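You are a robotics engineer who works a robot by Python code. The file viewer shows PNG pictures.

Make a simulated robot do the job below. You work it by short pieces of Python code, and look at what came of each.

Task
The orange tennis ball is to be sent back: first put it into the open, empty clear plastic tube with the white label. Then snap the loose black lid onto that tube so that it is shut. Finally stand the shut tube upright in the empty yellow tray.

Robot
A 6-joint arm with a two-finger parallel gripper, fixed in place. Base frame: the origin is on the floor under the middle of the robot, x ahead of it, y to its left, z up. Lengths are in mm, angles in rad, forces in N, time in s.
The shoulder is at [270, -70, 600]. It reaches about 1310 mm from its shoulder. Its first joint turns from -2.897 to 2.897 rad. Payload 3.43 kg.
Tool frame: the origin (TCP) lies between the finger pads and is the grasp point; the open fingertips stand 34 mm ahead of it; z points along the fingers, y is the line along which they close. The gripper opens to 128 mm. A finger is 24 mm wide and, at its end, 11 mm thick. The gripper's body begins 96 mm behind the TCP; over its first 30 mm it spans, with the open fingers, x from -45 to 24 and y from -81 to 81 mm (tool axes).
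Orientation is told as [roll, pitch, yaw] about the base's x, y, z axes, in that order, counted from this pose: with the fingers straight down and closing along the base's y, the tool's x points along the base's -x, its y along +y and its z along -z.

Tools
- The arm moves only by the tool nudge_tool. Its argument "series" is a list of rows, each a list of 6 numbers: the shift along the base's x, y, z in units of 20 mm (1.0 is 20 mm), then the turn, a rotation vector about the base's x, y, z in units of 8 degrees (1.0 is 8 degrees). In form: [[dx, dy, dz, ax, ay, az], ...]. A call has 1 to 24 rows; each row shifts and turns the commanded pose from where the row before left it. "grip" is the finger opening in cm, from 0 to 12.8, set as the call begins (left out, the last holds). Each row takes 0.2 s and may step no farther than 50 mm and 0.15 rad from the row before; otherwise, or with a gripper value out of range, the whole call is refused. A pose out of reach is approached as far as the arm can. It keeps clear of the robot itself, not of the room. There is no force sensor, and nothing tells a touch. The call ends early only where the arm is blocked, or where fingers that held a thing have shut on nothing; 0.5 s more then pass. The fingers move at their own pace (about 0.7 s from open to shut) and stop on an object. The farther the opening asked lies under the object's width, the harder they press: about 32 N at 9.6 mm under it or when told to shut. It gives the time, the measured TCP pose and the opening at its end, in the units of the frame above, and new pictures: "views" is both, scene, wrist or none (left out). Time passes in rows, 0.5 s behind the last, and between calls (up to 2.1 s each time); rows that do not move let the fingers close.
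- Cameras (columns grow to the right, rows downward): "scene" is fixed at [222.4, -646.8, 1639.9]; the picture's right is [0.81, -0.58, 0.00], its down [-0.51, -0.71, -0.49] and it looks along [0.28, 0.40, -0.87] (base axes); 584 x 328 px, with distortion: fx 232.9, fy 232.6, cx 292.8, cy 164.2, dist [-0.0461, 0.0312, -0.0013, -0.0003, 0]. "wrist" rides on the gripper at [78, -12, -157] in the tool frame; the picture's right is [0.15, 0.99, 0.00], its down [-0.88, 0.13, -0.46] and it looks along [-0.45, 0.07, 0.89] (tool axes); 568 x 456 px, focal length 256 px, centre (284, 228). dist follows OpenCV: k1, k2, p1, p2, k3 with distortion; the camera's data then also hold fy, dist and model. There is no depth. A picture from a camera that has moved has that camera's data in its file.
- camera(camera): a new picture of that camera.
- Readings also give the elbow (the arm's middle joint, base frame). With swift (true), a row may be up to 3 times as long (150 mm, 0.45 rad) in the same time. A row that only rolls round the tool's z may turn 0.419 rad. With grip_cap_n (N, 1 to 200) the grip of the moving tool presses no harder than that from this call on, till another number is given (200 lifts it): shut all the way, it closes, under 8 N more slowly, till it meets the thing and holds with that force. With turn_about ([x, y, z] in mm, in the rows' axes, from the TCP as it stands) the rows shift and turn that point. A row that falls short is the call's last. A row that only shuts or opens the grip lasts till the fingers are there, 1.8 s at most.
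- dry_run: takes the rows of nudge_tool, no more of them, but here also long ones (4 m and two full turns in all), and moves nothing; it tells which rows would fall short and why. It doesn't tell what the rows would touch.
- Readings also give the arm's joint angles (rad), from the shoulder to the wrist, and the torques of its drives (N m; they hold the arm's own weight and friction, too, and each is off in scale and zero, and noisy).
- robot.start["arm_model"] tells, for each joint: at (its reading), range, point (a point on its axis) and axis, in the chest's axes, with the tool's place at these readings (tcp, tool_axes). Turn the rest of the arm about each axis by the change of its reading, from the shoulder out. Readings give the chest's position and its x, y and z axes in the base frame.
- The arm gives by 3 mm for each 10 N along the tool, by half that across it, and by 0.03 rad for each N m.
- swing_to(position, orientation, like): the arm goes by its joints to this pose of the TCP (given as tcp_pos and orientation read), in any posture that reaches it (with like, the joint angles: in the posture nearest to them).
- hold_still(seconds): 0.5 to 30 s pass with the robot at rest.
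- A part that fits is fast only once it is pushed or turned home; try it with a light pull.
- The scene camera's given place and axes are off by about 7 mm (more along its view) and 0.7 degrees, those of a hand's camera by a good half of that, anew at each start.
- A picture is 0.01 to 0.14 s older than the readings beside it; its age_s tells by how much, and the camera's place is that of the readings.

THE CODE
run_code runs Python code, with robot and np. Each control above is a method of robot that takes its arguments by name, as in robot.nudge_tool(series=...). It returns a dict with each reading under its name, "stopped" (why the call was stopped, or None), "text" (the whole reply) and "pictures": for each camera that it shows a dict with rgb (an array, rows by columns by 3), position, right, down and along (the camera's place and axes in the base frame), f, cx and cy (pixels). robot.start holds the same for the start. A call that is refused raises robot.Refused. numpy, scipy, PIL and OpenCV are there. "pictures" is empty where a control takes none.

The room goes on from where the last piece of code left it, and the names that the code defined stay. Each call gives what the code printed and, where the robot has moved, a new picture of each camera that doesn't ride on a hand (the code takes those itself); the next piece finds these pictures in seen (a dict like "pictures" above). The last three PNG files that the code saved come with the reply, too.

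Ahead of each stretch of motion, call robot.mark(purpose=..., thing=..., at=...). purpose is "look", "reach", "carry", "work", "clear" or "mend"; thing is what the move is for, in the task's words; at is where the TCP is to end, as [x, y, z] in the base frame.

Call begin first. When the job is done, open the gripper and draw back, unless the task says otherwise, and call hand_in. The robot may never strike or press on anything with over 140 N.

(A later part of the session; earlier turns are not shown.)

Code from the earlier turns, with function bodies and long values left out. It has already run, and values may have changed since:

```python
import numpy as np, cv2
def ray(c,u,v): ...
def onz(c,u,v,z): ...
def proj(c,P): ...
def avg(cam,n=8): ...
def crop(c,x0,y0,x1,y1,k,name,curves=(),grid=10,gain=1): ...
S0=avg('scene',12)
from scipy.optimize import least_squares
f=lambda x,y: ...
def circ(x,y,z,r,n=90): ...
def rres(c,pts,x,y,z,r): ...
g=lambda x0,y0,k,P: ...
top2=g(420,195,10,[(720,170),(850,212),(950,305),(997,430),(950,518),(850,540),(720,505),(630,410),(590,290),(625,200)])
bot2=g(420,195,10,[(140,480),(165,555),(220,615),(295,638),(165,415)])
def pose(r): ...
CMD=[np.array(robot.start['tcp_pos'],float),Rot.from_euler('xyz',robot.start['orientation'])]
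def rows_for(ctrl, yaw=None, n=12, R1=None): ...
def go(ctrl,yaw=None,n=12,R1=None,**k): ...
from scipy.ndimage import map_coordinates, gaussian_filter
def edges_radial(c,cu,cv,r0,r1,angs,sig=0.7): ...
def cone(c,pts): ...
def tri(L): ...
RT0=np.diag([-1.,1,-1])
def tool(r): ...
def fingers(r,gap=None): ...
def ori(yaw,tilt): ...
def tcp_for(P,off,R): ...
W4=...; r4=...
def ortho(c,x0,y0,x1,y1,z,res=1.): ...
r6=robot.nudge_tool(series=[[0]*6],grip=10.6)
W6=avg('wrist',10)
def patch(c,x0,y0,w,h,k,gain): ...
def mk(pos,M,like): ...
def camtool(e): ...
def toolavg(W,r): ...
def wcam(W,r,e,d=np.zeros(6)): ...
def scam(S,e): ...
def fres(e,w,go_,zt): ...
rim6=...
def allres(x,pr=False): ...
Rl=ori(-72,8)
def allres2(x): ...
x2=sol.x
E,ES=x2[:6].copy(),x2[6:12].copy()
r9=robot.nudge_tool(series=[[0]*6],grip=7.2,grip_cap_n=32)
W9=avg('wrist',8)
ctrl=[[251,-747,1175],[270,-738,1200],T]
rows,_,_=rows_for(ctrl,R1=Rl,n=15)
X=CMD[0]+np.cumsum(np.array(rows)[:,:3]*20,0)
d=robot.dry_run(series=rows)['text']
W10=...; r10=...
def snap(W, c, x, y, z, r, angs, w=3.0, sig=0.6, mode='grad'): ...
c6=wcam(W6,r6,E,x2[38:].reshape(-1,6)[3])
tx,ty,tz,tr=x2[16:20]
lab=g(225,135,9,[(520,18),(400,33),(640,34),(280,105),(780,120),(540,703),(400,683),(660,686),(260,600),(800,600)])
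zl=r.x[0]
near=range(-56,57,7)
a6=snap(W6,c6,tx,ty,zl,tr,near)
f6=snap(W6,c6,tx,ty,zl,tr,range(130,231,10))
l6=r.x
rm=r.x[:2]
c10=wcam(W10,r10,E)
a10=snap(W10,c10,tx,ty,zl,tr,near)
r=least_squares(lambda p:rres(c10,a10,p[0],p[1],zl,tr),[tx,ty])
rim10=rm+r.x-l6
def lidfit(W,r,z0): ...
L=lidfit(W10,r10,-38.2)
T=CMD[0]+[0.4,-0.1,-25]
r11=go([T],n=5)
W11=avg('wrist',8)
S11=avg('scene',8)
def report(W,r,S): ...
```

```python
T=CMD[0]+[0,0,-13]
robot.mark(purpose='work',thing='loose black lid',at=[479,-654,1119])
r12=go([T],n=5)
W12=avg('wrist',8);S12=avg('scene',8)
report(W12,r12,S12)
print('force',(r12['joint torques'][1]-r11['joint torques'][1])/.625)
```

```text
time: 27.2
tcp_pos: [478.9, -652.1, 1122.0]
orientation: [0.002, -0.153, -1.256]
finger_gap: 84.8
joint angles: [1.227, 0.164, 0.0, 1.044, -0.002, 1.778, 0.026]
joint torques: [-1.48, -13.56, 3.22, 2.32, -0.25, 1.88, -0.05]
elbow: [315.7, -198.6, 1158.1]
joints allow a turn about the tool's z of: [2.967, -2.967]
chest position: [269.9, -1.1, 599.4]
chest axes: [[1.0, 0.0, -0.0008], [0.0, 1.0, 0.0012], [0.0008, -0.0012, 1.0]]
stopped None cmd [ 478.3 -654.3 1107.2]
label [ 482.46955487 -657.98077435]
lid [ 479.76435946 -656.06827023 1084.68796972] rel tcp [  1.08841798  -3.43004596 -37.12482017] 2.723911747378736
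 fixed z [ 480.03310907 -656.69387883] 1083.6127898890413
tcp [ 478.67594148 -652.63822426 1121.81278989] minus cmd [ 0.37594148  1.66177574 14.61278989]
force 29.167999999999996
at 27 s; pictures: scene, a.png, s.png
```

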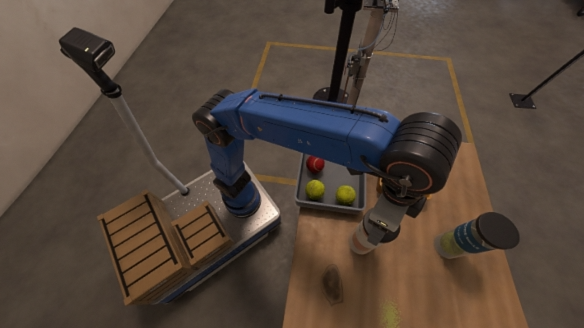

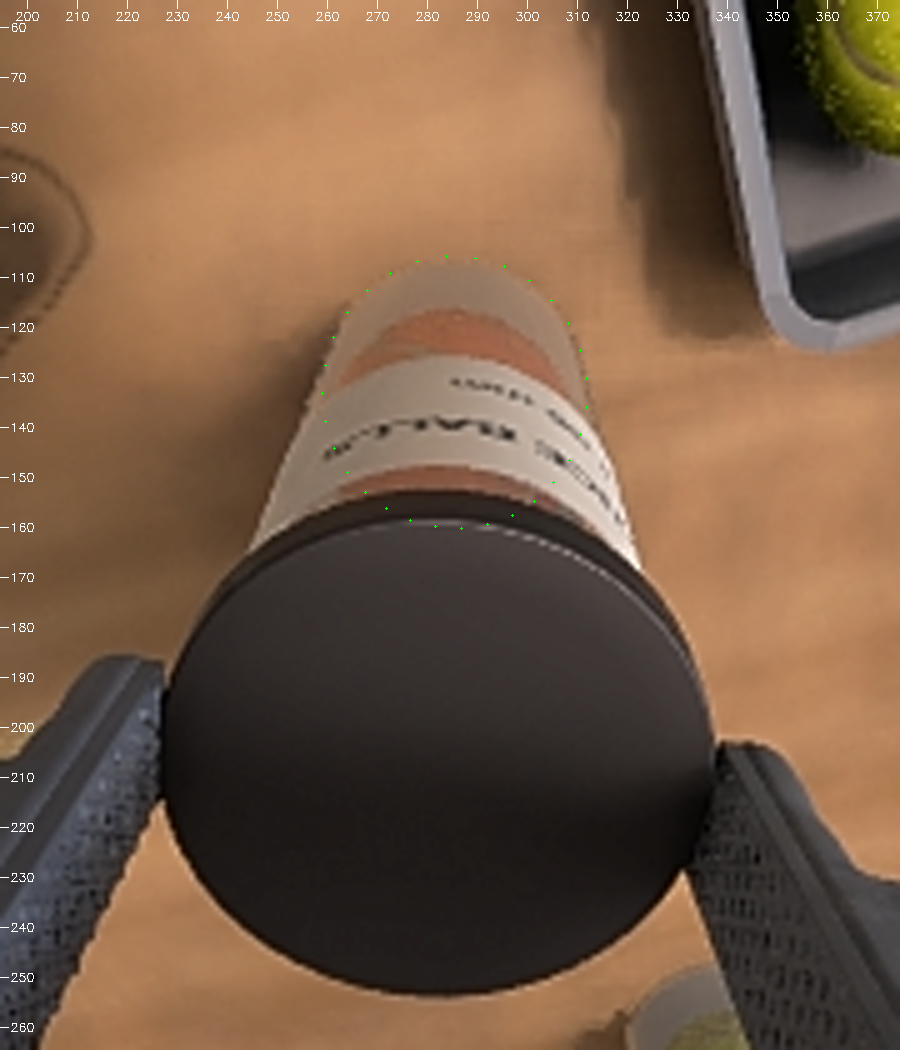

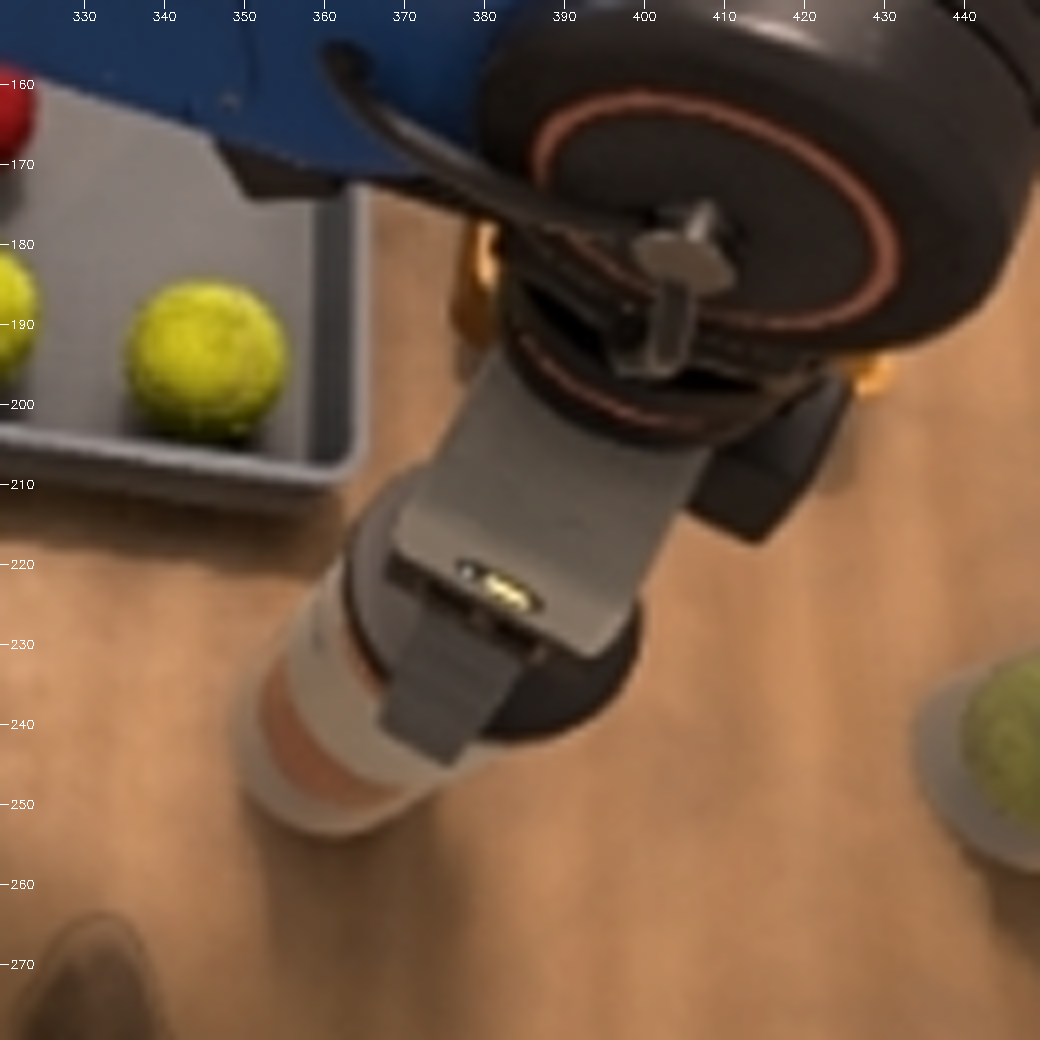

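```python
T=CMD[0]+[0.4,-1.2,-6]
robot.mark(purpose='work',thing='loose black lid',at=[479,-654,1120])
r13=go([T],n=3)
W13=avg('wrist',8);S13=avg('scene',8)
report(W13,r13,S13)
print('force',(r13['joint torques'][1]-r11['joint torques'][1])/.625)
s=scam(S0,ES)
r=least_squares(lambda p:rres(s,top2,p[0],p[1],p[2],42.6)+rres(s,bot2,p[0],p[1],880.2,38.5),[690,-830,1090]);print('other tube',r.x)
crop(W4,385,65,568,225,6,'b.png',gain=1.2)
```

```text
time: 28.0
tcp_pos: [477.9, -653.8, 1117.8]
orientation: [0.002, -0.154, -1.256]
finger_gap: 84.8
joint angles: [1.229, 0.162, 0.0, 1.056, -0.002, 1.766, 0.026]
joint torques: [-1.69, -6.25, 2.93, 6.13, -0.41, 1.6, 0.0]
elbow: [317.3, -201.1, 1158.1]
joints allow a turn about the tool's z of: [2.967, -2.967]
chest position: [269.8, -0.7, 599.5]
chest axes: [[1.0, 0.0, -0.0006], [0.0, 1.0, 0.0007], [0.0006, -0.0007, 1.0]]
stopped None cmd [ 478.7 -655.5 1101.2]
label [ 481.0105829 -658.0259154]
lid [ 478.84326899 -656.70296878 1083.97615449] rel tcp [  1.13999114  -3.40223809 -34.31467982] 2.901556896675359
 fixed z [ 479.82271423 -658.98974495] 1080.0908343095157
tcp [ 477.70327785 -653.3007307  1118.29083431] minus cmd [-0.99672215  2.1992693  17.09083431]
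force 40.864
other tube [ 690.86302996 -831.55976394 1092.30916829]
at 28 s; pictures: scene, a.png, s.png, b.png
```

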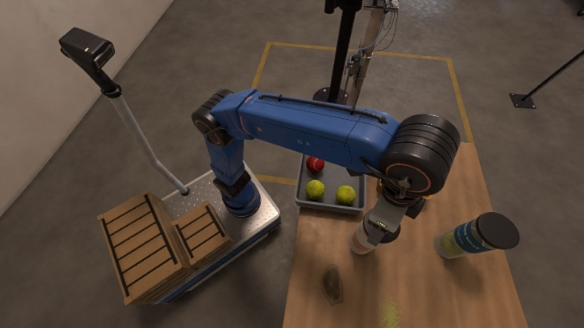

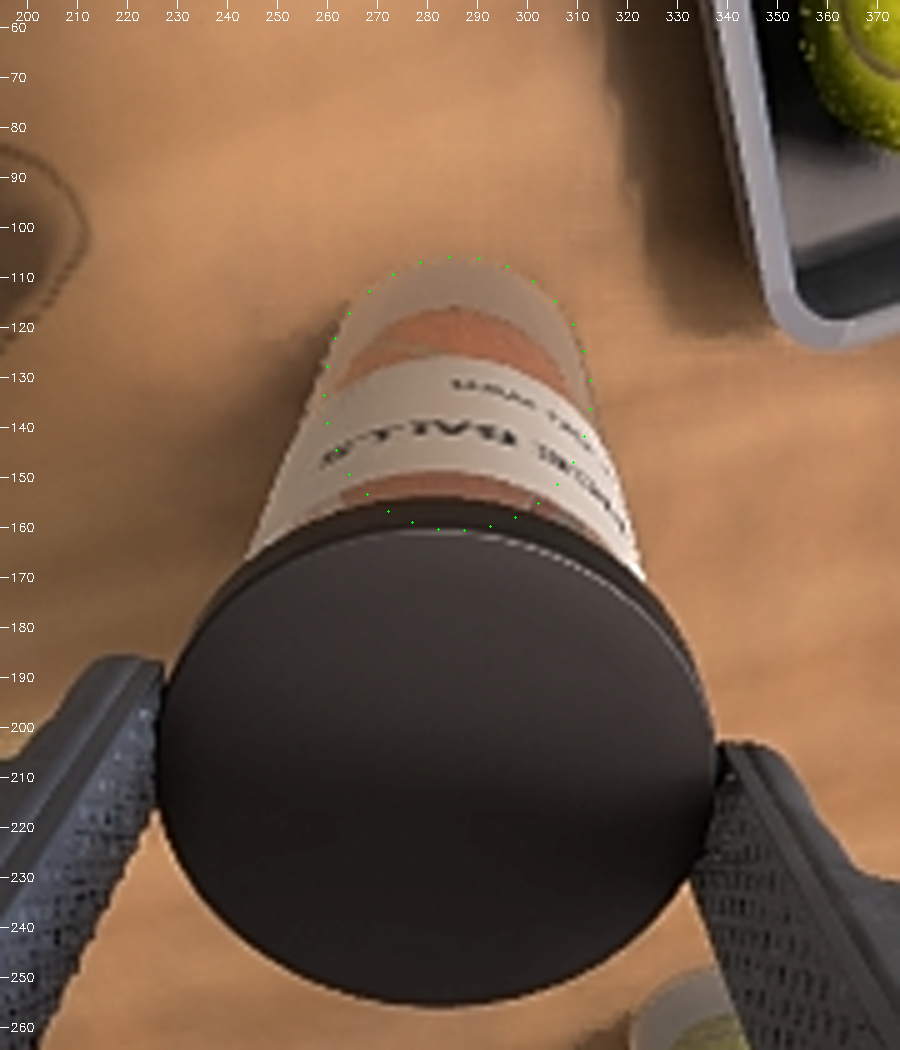

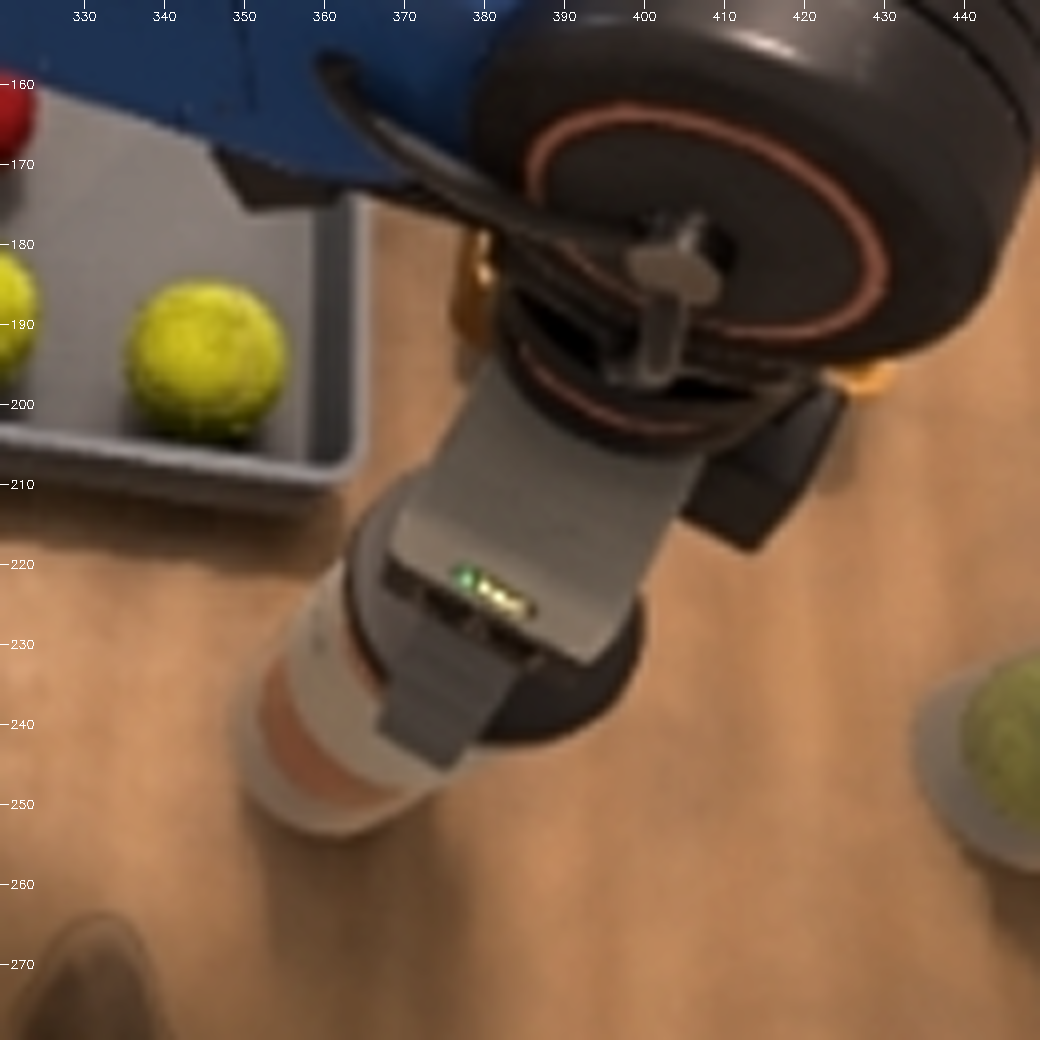

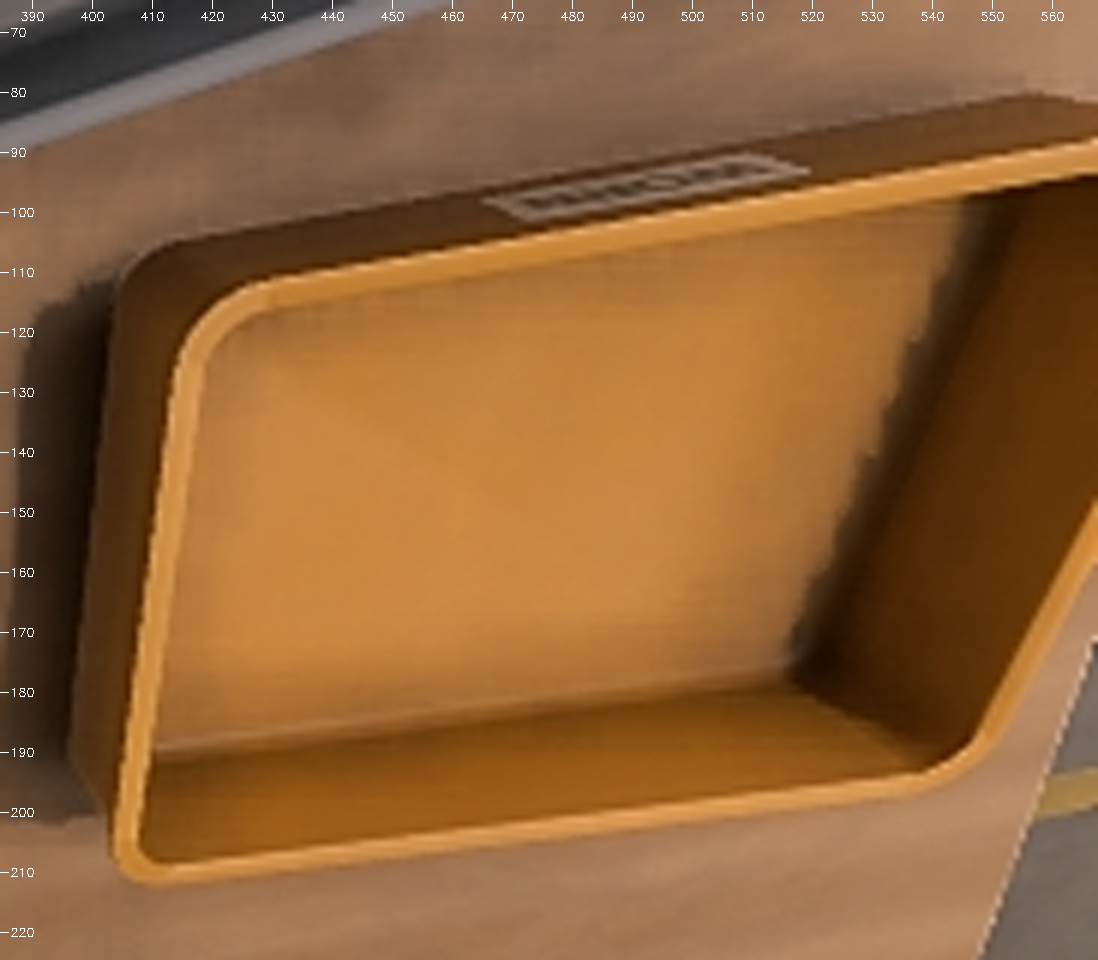

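```python
T=CMD[0]+[-0.4,1.2,22]
robot.mark(purpose='work',thing='black lid on the tube (light pull)',at=[479,-654,1126])
r14=go([T],n=4)
W14=avg('wrist',8);S14=avg('scene',8)
report(W14,r14,S14)
print('force',(r14['joint torques'][1]-r11['joint torques'][1])/.625)
c4=wcam(W4,r4,E,x2[38:].reshape(-1,6)[2])
# outer rim edges: near, left(-), far, right(+)
e4=[g(385,65,6,[(280,279),(1050,146)]),g(385,65,6,[(171,390),(116,820)]),g(385,65,6,[(190,884),(890,798)]),g(385,65,6,[(1005,730),(1090,570)])]
eS=[g(285,115,8,[(810,195),(759,520)]),g(285,115,8,[(810,590),(1110,672)]),g(285,115,8,[(1170,630),(1180,280)]),g(285,115,8,[(860,155),(1140,226)])]
def trayres(p):
    cx,cy,z,a,hl,hw=p;u=np.array([np.cos(a),np.sin(a)]);n=np.array([u[1],-u[0]]);o=[]
    for c,ee in((c4,e4),(s,eS)):
        for pts,(d,h) in zip(ee,[(-n,hw),(-u,hl),(n,hw),(u,hl)]):
            o+=[(onz(c,*q,z)[:2]-[cx,cy])@d-h for q in pts]
    return o
r=least_squares(trayres,[775,-560,935,.64,112,82]);print(r.x,r.fun.round(1));TR=r.x
print('floor corner',tri([(c4['position'],ray(c4,516.5,177.5)),(s['position'],ray(s,422.6,154))]))
```

```text
time: 29.2
tcp_pos: [477.6, -653.7, 1124.1]
orientation: [0.001, -0.142, -1.254]
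finger_gap: 84.8
joint angles: [1.227, 0.176, 0.0, 1.018, -0.003, 1.805, 0.024]
joint torques: [-1.37, -31.78, 3.01, -11.24, -0.16, -0.29, -0.01]
elbow: [318.4, -207.4, 1155.2]
joints allow a turn about the tool's z of: [2.967, -2.967]
chest position: [270.2, -1.6, 599.2]
chest axes: [[1.0, 0.0, -0.0013], [0.0, 1.0, 0.0022], [0.0013, -0.0022, 1.0]]
stopped None cmd [ 478.3 -654.3 1123.2]
label [ 480.8328427  -658.45739354]
lid [ 478.78910538 -655.64933827 1090.9498176 ] rel tcp [  0.73747127  -2.24261257 -33.88965972] 2.2953137248067748
 fixed z [ 479.84581474 -658.10869658] 1086.6394773202232
tcp [ 478.0516341  -653.40672571 1124.83947732] minus cmd [-0.2483659   0.89327429  1.63947732]
force 0.015999999999996815
[ 772.0580825  -567.53195494  942.77836861    0.63136868  113.54309001   83.36365736] [-0.3  0.7  0.2 -0.5  0.8 -0.1 -0.5 -0.5 -0.8  0.3  0.2  0.1 -0.2 -0.5  1.2 -0.2]
floor corner (array([ 891.41472815, -569.44172557,  894.50033401]), [np.float64(1.1080307010461363), np.float64(1.108030701046006)])
at 29 s; pictures: scene, a.png, s.png
```

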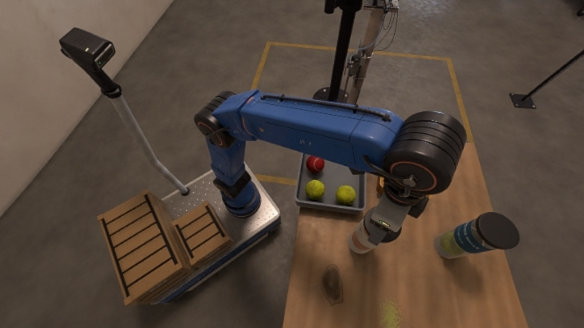

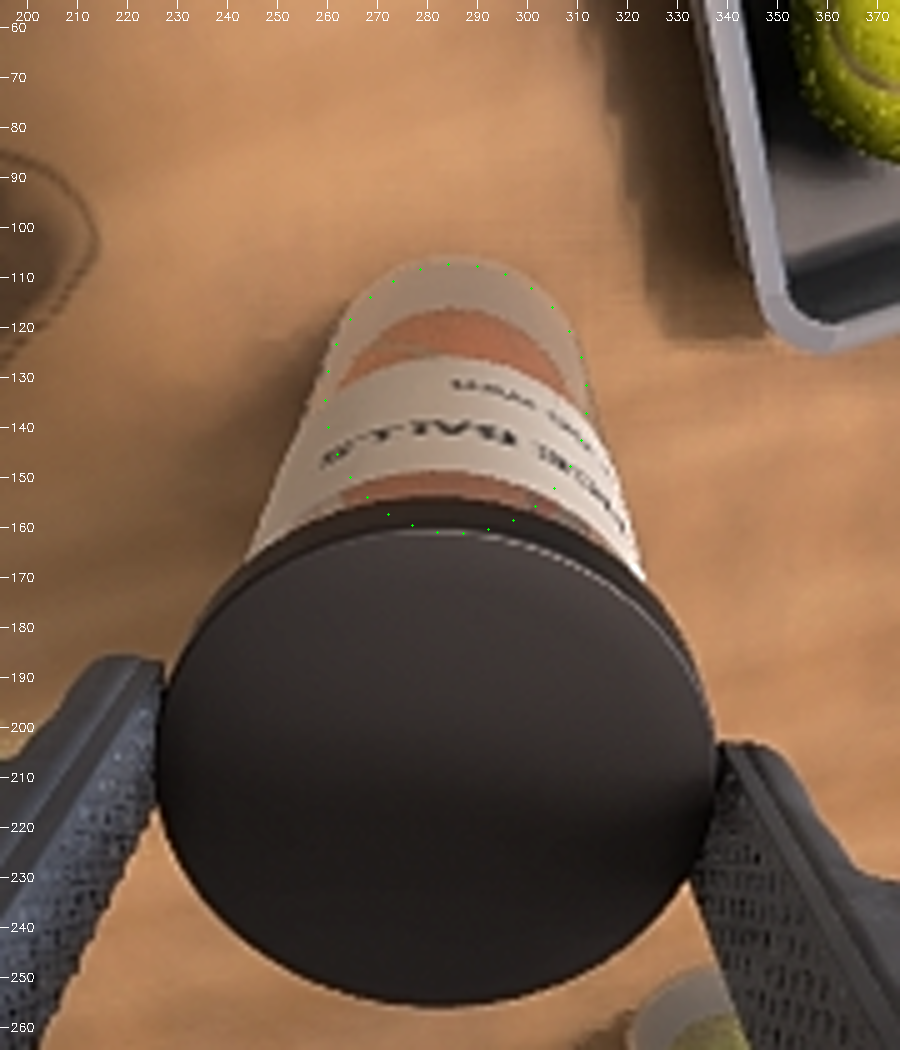

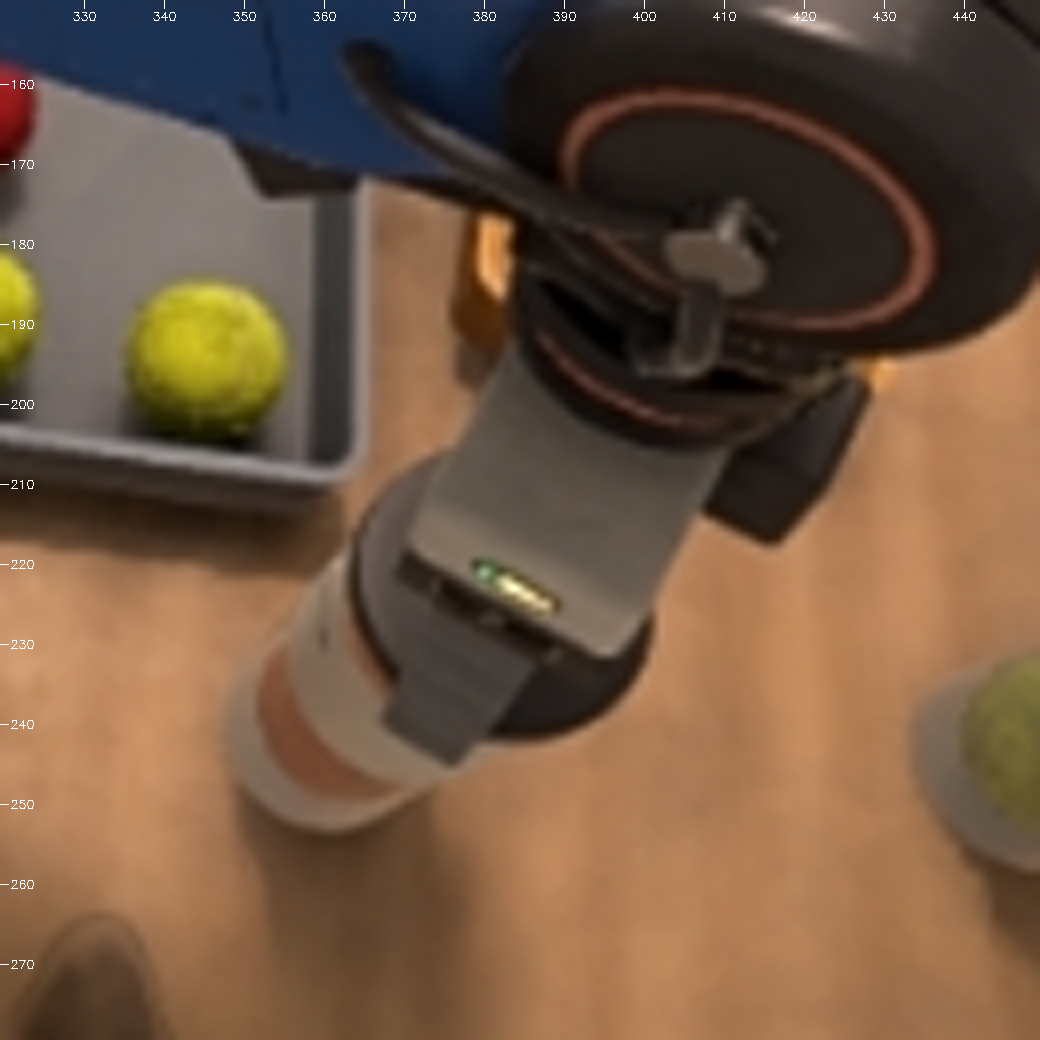

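```python
for z in(882,885,888,892):
    u=np.array([np.cos(TR[3]),np.sin(TR[3])]);nn=np.array([u[1],-u[0]])
    print(z,[round((onz(c4,*q,z)[:2]-TR[:2])@nn,1) for q in g(385,65,6,[(160,752),(770,669)])],[round((onz(s,*q,z)[:2]-TR[:2])@nn,1) for q in g(285,115,8,[(1104,350),(1095,620)])])
print('outer foot',[round((onz(c4,*q,880.2)[:2]-TR[:2])@nn,1) for q in g(385,65,6,[(200,237),(1000,97)])])
print('tube moved in picture',np.abs(W14['rgb'][126:150,262:310].astype(float)-W13['rgb'][126:150,262:310]).mean())
p13,R13=toolavg(W13,r13);bo=R13.T@(np.array([tx,ty,880.2])-p13);print('bottom in tool',bo)
OFF=toolavg(W14,r14)[0]-CMD[0]
from math import comb
def carry_rows(n=20,zend=893):
    b0=CMD[0]+OFF+CMD[1].as_matrix()@RT0@bo
    e=np.array([771,-566.5,zend])
    P=np.array([b0,b0+[0,0,110],b0+[10,-8,100],[630,-625,965],[e[0],e[1],985],[e[0],e[1],1020],e]);m=len(P)-1
    t=np.linspace(0,1,600);Bz=sum(comb(m,i)*(t**i*(1-t)**(m-i))[:,None]*P[i] for i in range(m+1))
    L=np.r_[0,np.cumsum(np.linalg.norm(np.diff(Bz,axis=0),axis=1))];u=np.linspace(0,1,n+1);ss=u*u*(3-2*u)
    X=np.stack([np.interp(ss*L[-1],L,Bz[:,i]) for i in range(3)],1)
    h=np.clip((X[:,2]-zend)/(978-zend),0,1);fr=np.clip((X[:,0]-b0[0])/(e[0]-b0[0]),0,1)
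    Rs=[ori(-72+26*f_,8+.4*s_+8*h_) for f_,s_,h_ in zip(fr,ss,h)]
    Tc=np.array([tcp_for(b,bo,R)-OFF for b,R in zip(X,Rs)])
    rows=np.c_[np.diff(Tc,axis=0)/20,[(b*a.inv()).as_rotvec()/np.radians(8) for a,b in zip(Rs,Rs[1:])]]
    return rows.tolist(),X,Tc,Rs
rows,X,Tc,Rs=carry_rows()
print(np.c_[X,Tc,(X[:,:2]-TR[:2])@u,(X[:,:2]-TR[:2])@nn].round());print(np.linalg.norm(np.array(rows)[:,:3],axis=1).max()*20,Tc[0]-CMD[0])
print(robot.dry_run(series=rows)['text'])
```

```text
882 [np.float64(77.4), np.float64(76.1)] [np.float64(78.2), np.float64(80.5)]
885 [np.float64(75.4), np.float64(74.1)] [np.float64(76.9), np.float64(79.2)]
888 [np.float64(73.5), np.float64(72.2)] [np.float64(75.5), np.float64(77.9)]
892 [np.float64(70.9), np.float64(69.6)] [np.float64(73.8), np.float64(76.1)]
outer foot [np.float64(-76.5), np.float64(-77.2)]
tube moved in picture 4.095775462962963
bottom in tool [ 31.25669081   0.37699587 236.09629389]
[[ 479. -655.  887.  478. -654. 1123. -288. -102.]
 [ 479. -655.  890.  478. -654. 1126. -288. -102.]
 [ 479. -655.  899.  478. -652. 1135. -288. -102.]
 [ 480. -655.  913.  476. -647. 1150. -288. -102.]
 [ 482. -655.  932.  476. -640. 1168. -286. -101.]
 [ 490. -655.  953.  481. -631. 1189. -279.  -96.]
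 [ 510. -651.  969.  499. -622. 1203. -260.  -87.]
 [ 538. -644.  975.  524. -614. 1209. -235.  -77.]
 [ 567. -636.  978.  552. -605. 1212. -206.  -66.]
 [ 598. -627.  979.  581. -597. 1213. -176.  -55.]
 [ 629. -617.  981.  610. -587. 1214. -145.  -44.]
 [ 660. -607.  981.  640. -578. 1215. -113.  -34.]
 [ 691. -596.  982.  669. -569. 1216.  -83.  -25.]
 [ 720. -586.  982.  697. -559. 1215.  -53.  -16.]
 [ 747. -576.  977.  723. -550. 1211.  -26.   -8.]
 [ 765. -569.  961.  744. -549. 1195.   -7.   -3.]
 [ 770. -567.  939.  755. -553. 1174.   -1.   -2.]
 [ 771. -567.  920.  761. -558. 1156.   -0.   -2.]
 [ 771. -567.  905.  765. -562. 1142.   -0.   -1.]
 [ 771. -567.  896.  768. -564. 1133.   -0.   -1.]
 [ 771. -566.  893.  768. -565. 1129.   -0.   -1.]]
31.120014938148188 [0. 0. 0.]
every row is in reach
at 29 s; pictures: scene
```

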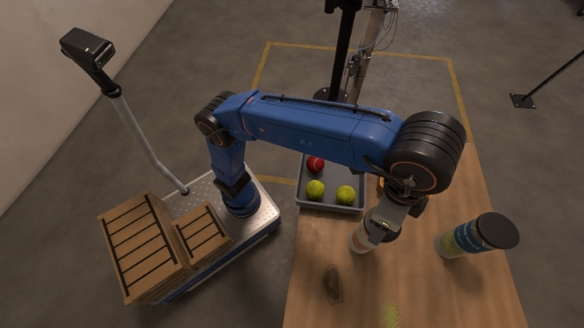

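```python
robot.mark(purpose='carry',thing='shut tube',at=[768,-564,1121])
r15=robot.nudge_tool(series=rows);print(r15['text'],r15['stopped']);CMD[0],CMD[1]=Tc[-1],Rs[-1]
W15=avg('wrist',8);S15=avg('scene',8)
p,R=toolavg(W15,r15);b=p+R@bo;print('bottom',b,'tcp-cmd',p-CMD[0])
c=wcam(W15,r15,E)
crop(W15,0,0,568,456,2,'w.png',[proj(c,circ(*b,38.5,30))],grid=50,gain=1.2)
crop(W15,195,55,375,265,5,'a.png',[proj(c,circ(*b,38.5,30))],gain=1.5)
crop(S15,360,90,520,220,7,'s.png',gain=1.4)
```

```text
time: 33.6
tcp_pos: [770.0, -565.2, 1131.6]
orientation: [-0.004, -0.148, -0.802]
finger_gap: 84.8
joint angles: [0.777, 0.379, 0.0, 0.705, -0.009, 1.908, 0.023]
joint torques: [-1.4, -42.24, 3.3, -10.84, -0.18, -0.14, 0.01]
elbow: [453.3, -248.1, 1112.9]
joints allow a turn about the tool's z of: [2.967, -2.967]
chest position: [270.4, -1.7, 599.1]
chest axes: [[1.0, 0.0, -0.0017], [0.0, 1.0, 0.0023], [0.0017, -0.0023, 1.0]] None
bottom [ 772.36566841 -568.38381644  893.20271705] tcp-cmd [ 1.54093774 -0.3631537   1.83981053]
at 34 s; pictures: scene, w.png, a.png, s.png
```

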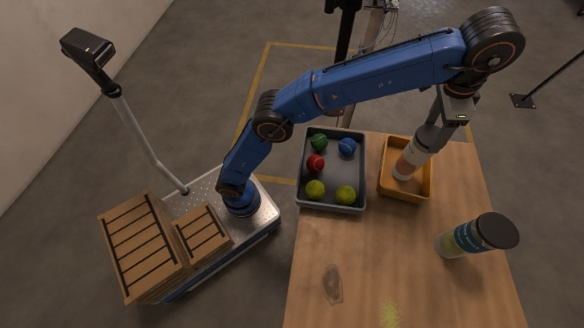

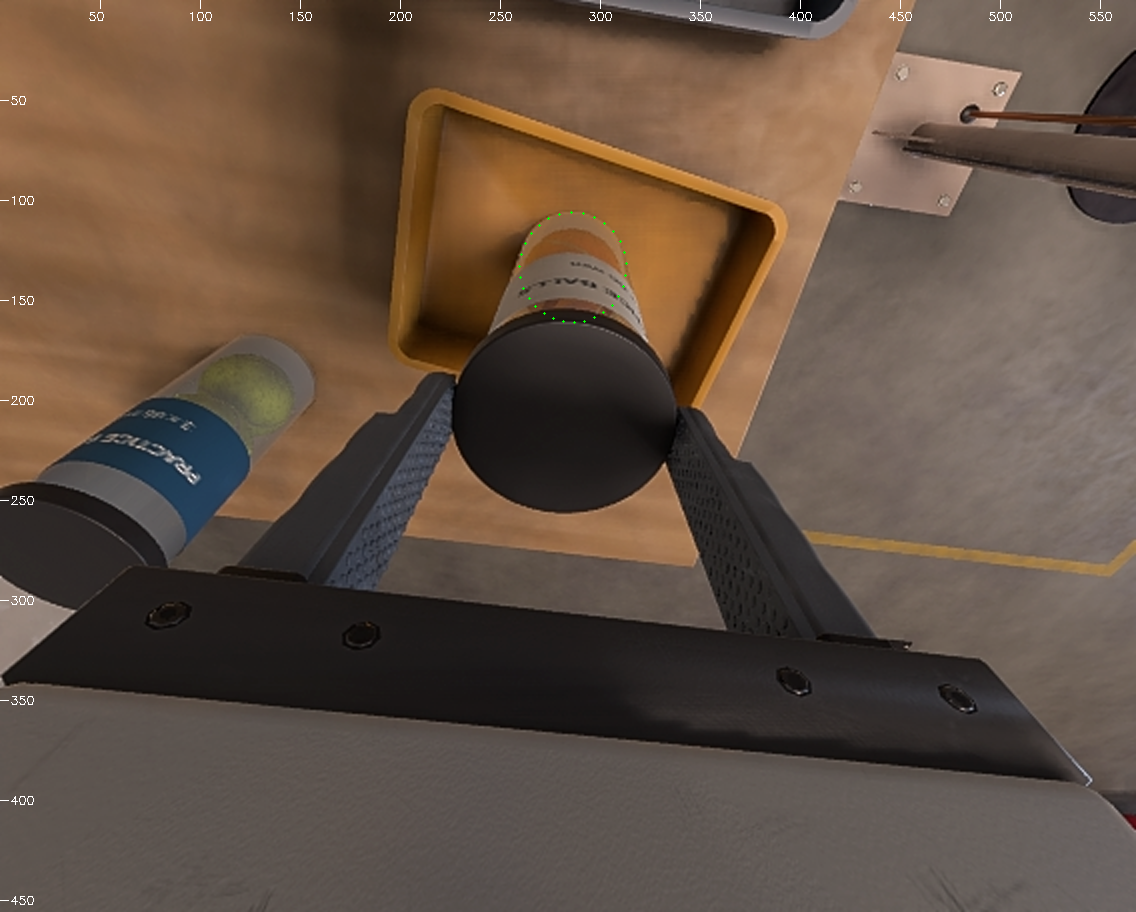

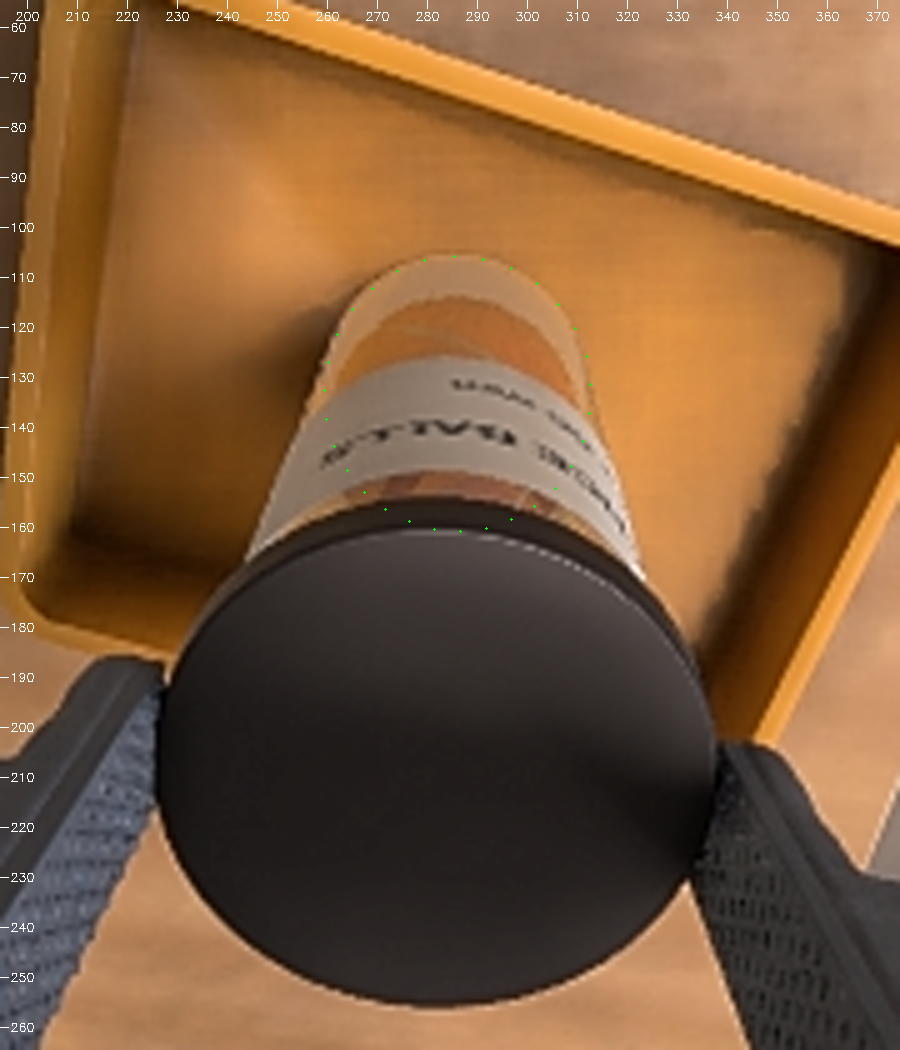

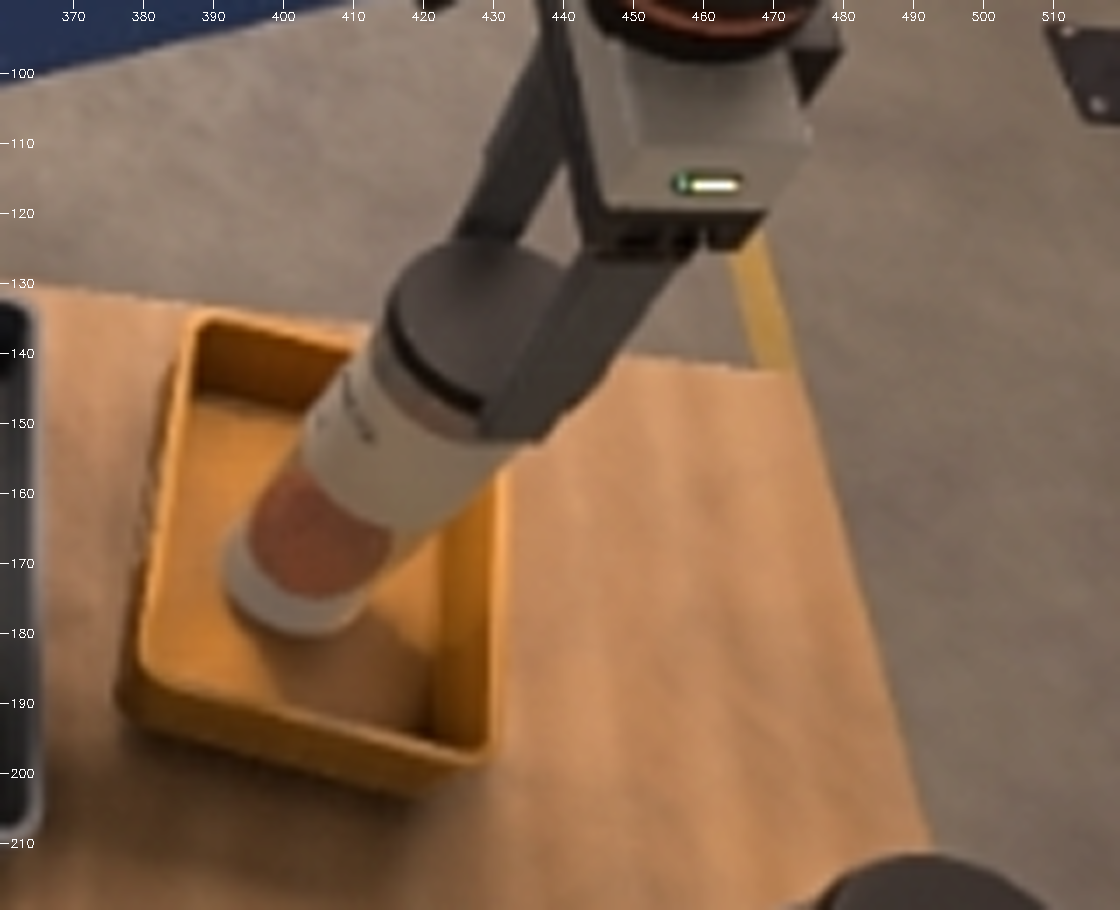

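```python
robot.mark(purpose='carry',thing='shut tube',at=[770,-565,1121])
r16=go([CMD[0]+[0,0,-11.5]],n=3)
print('force',(r16['joint torques'][1]-r15['joint torques'][1])/.70,(r16['joint torques'][3]-r15['joint torques'][3])/.45)
Rc=ori(-46,20)
ctrl=[CMD[0]+[-3,3,55],CMD[0]+[-75,78,100]]
rows,_,_=rows_for(ctrl,R1=Rc,n=7);print(robot.dry_run(series=rows)['text'])
```

```text
time: 34.5
tcp_pos: [769.1, -564.1, 1123.4]
orientation: [-0.003, -0.151, -0.805]
finger_gap: 84.8
joint angles: [0.778, 0.358, 0.0, 0.759, -0.007, 1.871, 0.023]
joint torques: [-1.94, -36.5, 3.03, -9.06, -0.16, -0.11, -0.03]
elbow: [441.2, -236.8, 1119.6]
joints allow a turn about the tool's z of: [2.967, -2.967]
chest position: [270.3, -1.5, 599.2]
chest axes: [[1.0, 0.0, -0.0015], [0.0, 1.0, 0.002], [0.0015, -0.002, 1.0]]
stopped None cmd [ 768.49844065 -565.08835022 1117.9901262 ]
force 8.200000000000003 3.955555555555554
every row is in reach
at 35 s; pictures: scene
```

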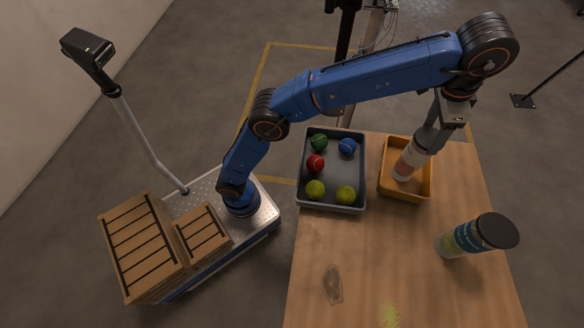

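```python
robot.mark(purpose='clear',thing='shut tube',at=ctrl[-1].tolist())
r17=robot.nudge_tool(series=[[0]*6],grip=12.4);print(r17['finger_gap'])
if r17['finger_gap']>115:
    r18=go(ctrl,R1=Rc,n=7)
W18=avg('wrist',8);S18=avg('scene',8)
crop(W18,0,0,568,456,2,'w.png',grid=50,gain=1.2)
crop(S18,280,95,540,275,5,'s.png',gain=1.3)
crop(S0,280,95,540,275,5,'a.png',gain=1.3)
```

```text
123.7
time: 37.2
tcp_pos: [694.2, -486.2, 1221.1]
orientation: [-0.001, -0.351, -0.804]
finger_gap: 123.7
joint angles: [0.77, 0.126, 0.0, 0.887, -0.014, 1.777, 0.03]
joint torques: [-1.38, -25.98, 3.04, -10.03, -0.13, -0.43, -0.03]
elbow: [353.9, -149.4, 1164.0]
joints allow a turn about the tool's z of: [2.967, -2.967]
chest position: [270.3, -1.3, 599.2]
chest axes: [[1.0, 0.0, -0.0014], [0.0, 1.0, 0.0016], [0.0014, -0.0016, 1.0]]
stopped None cmd [ 693.49844065 -487.08835022 1217.9901262 ]
at 37 s; pictures: scene, w.png, s.png, a.png
```

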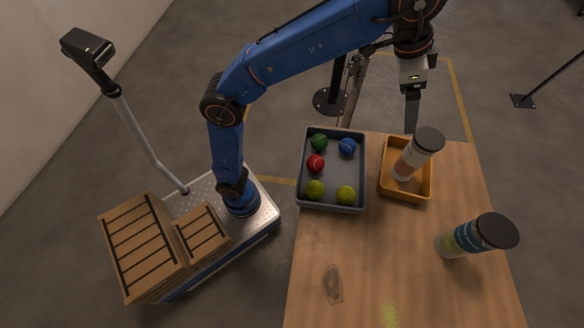

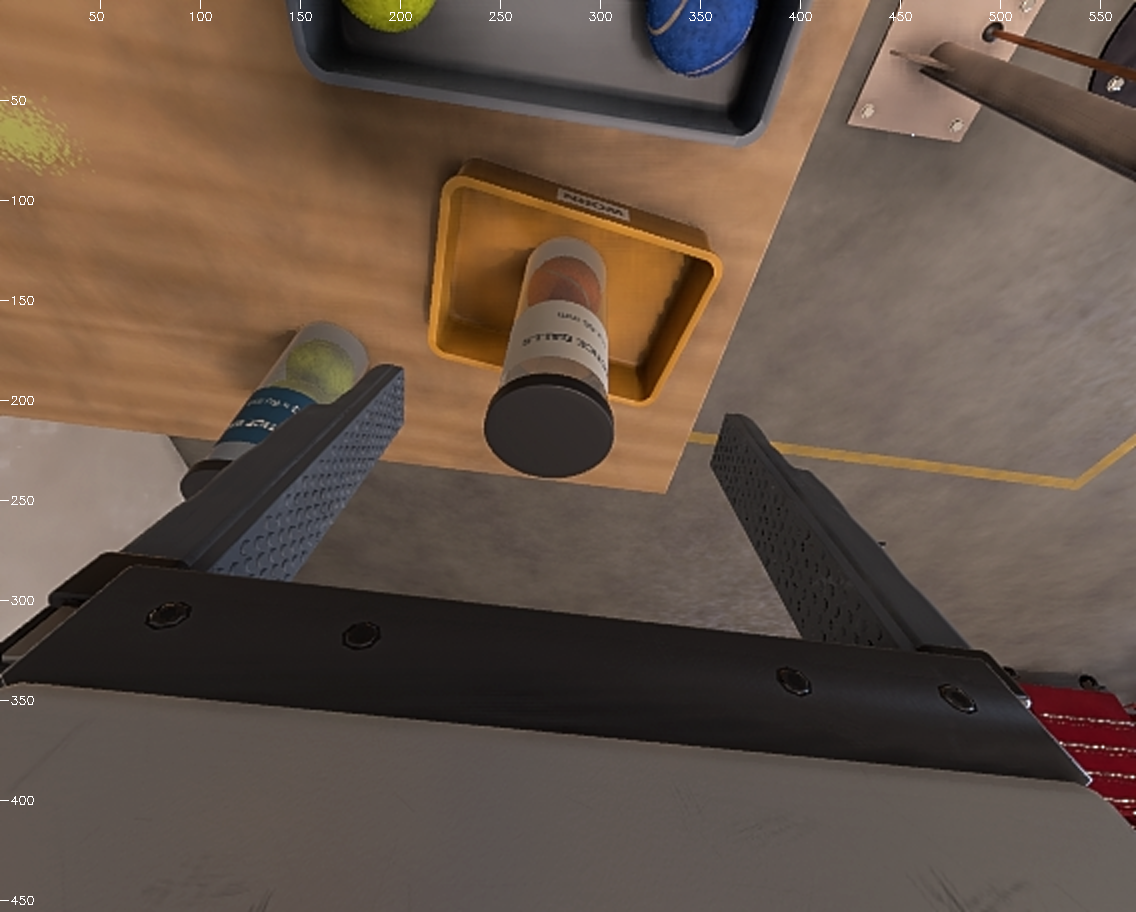

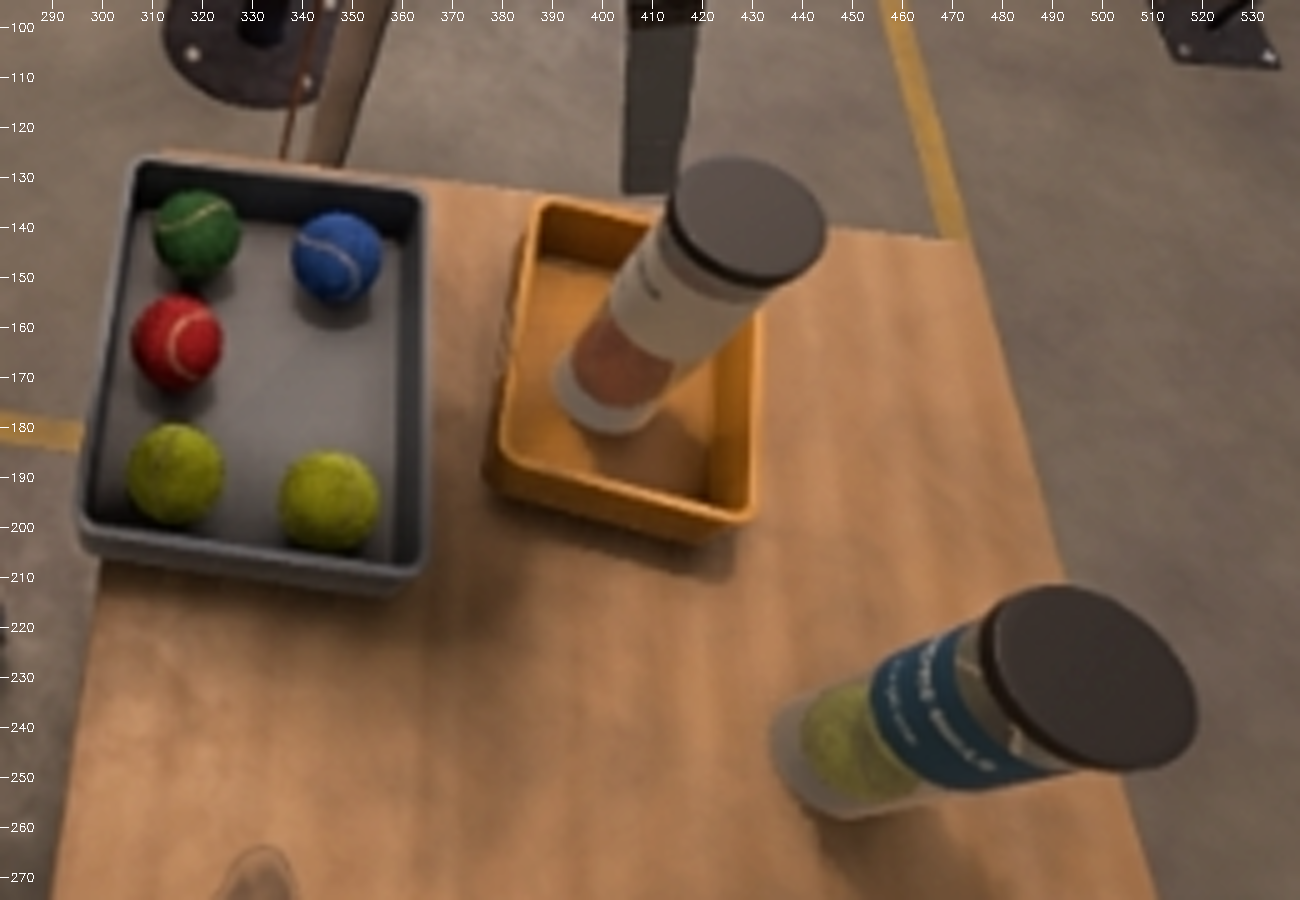

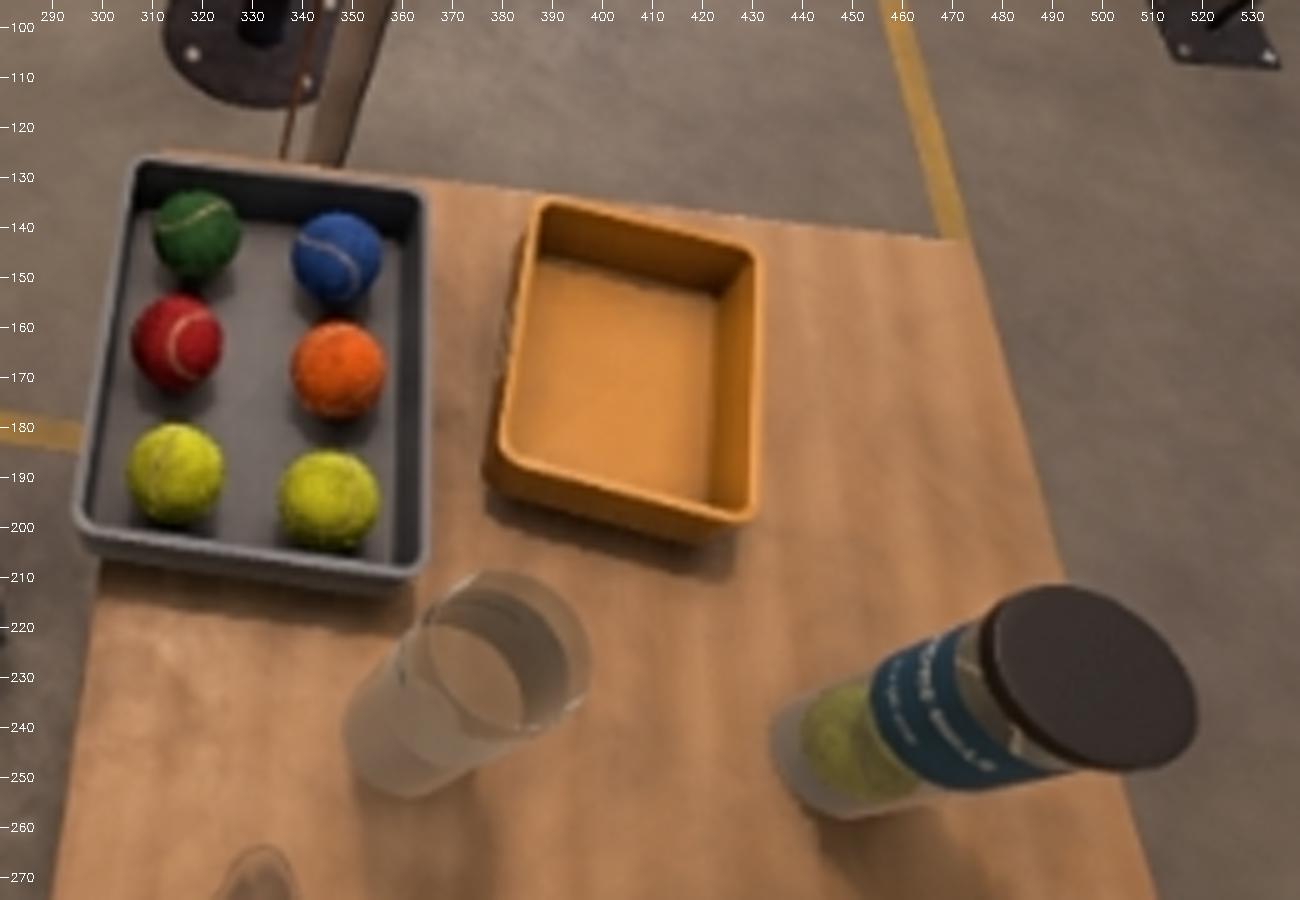

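Request:
hand_in()

```text
Handed in.
```

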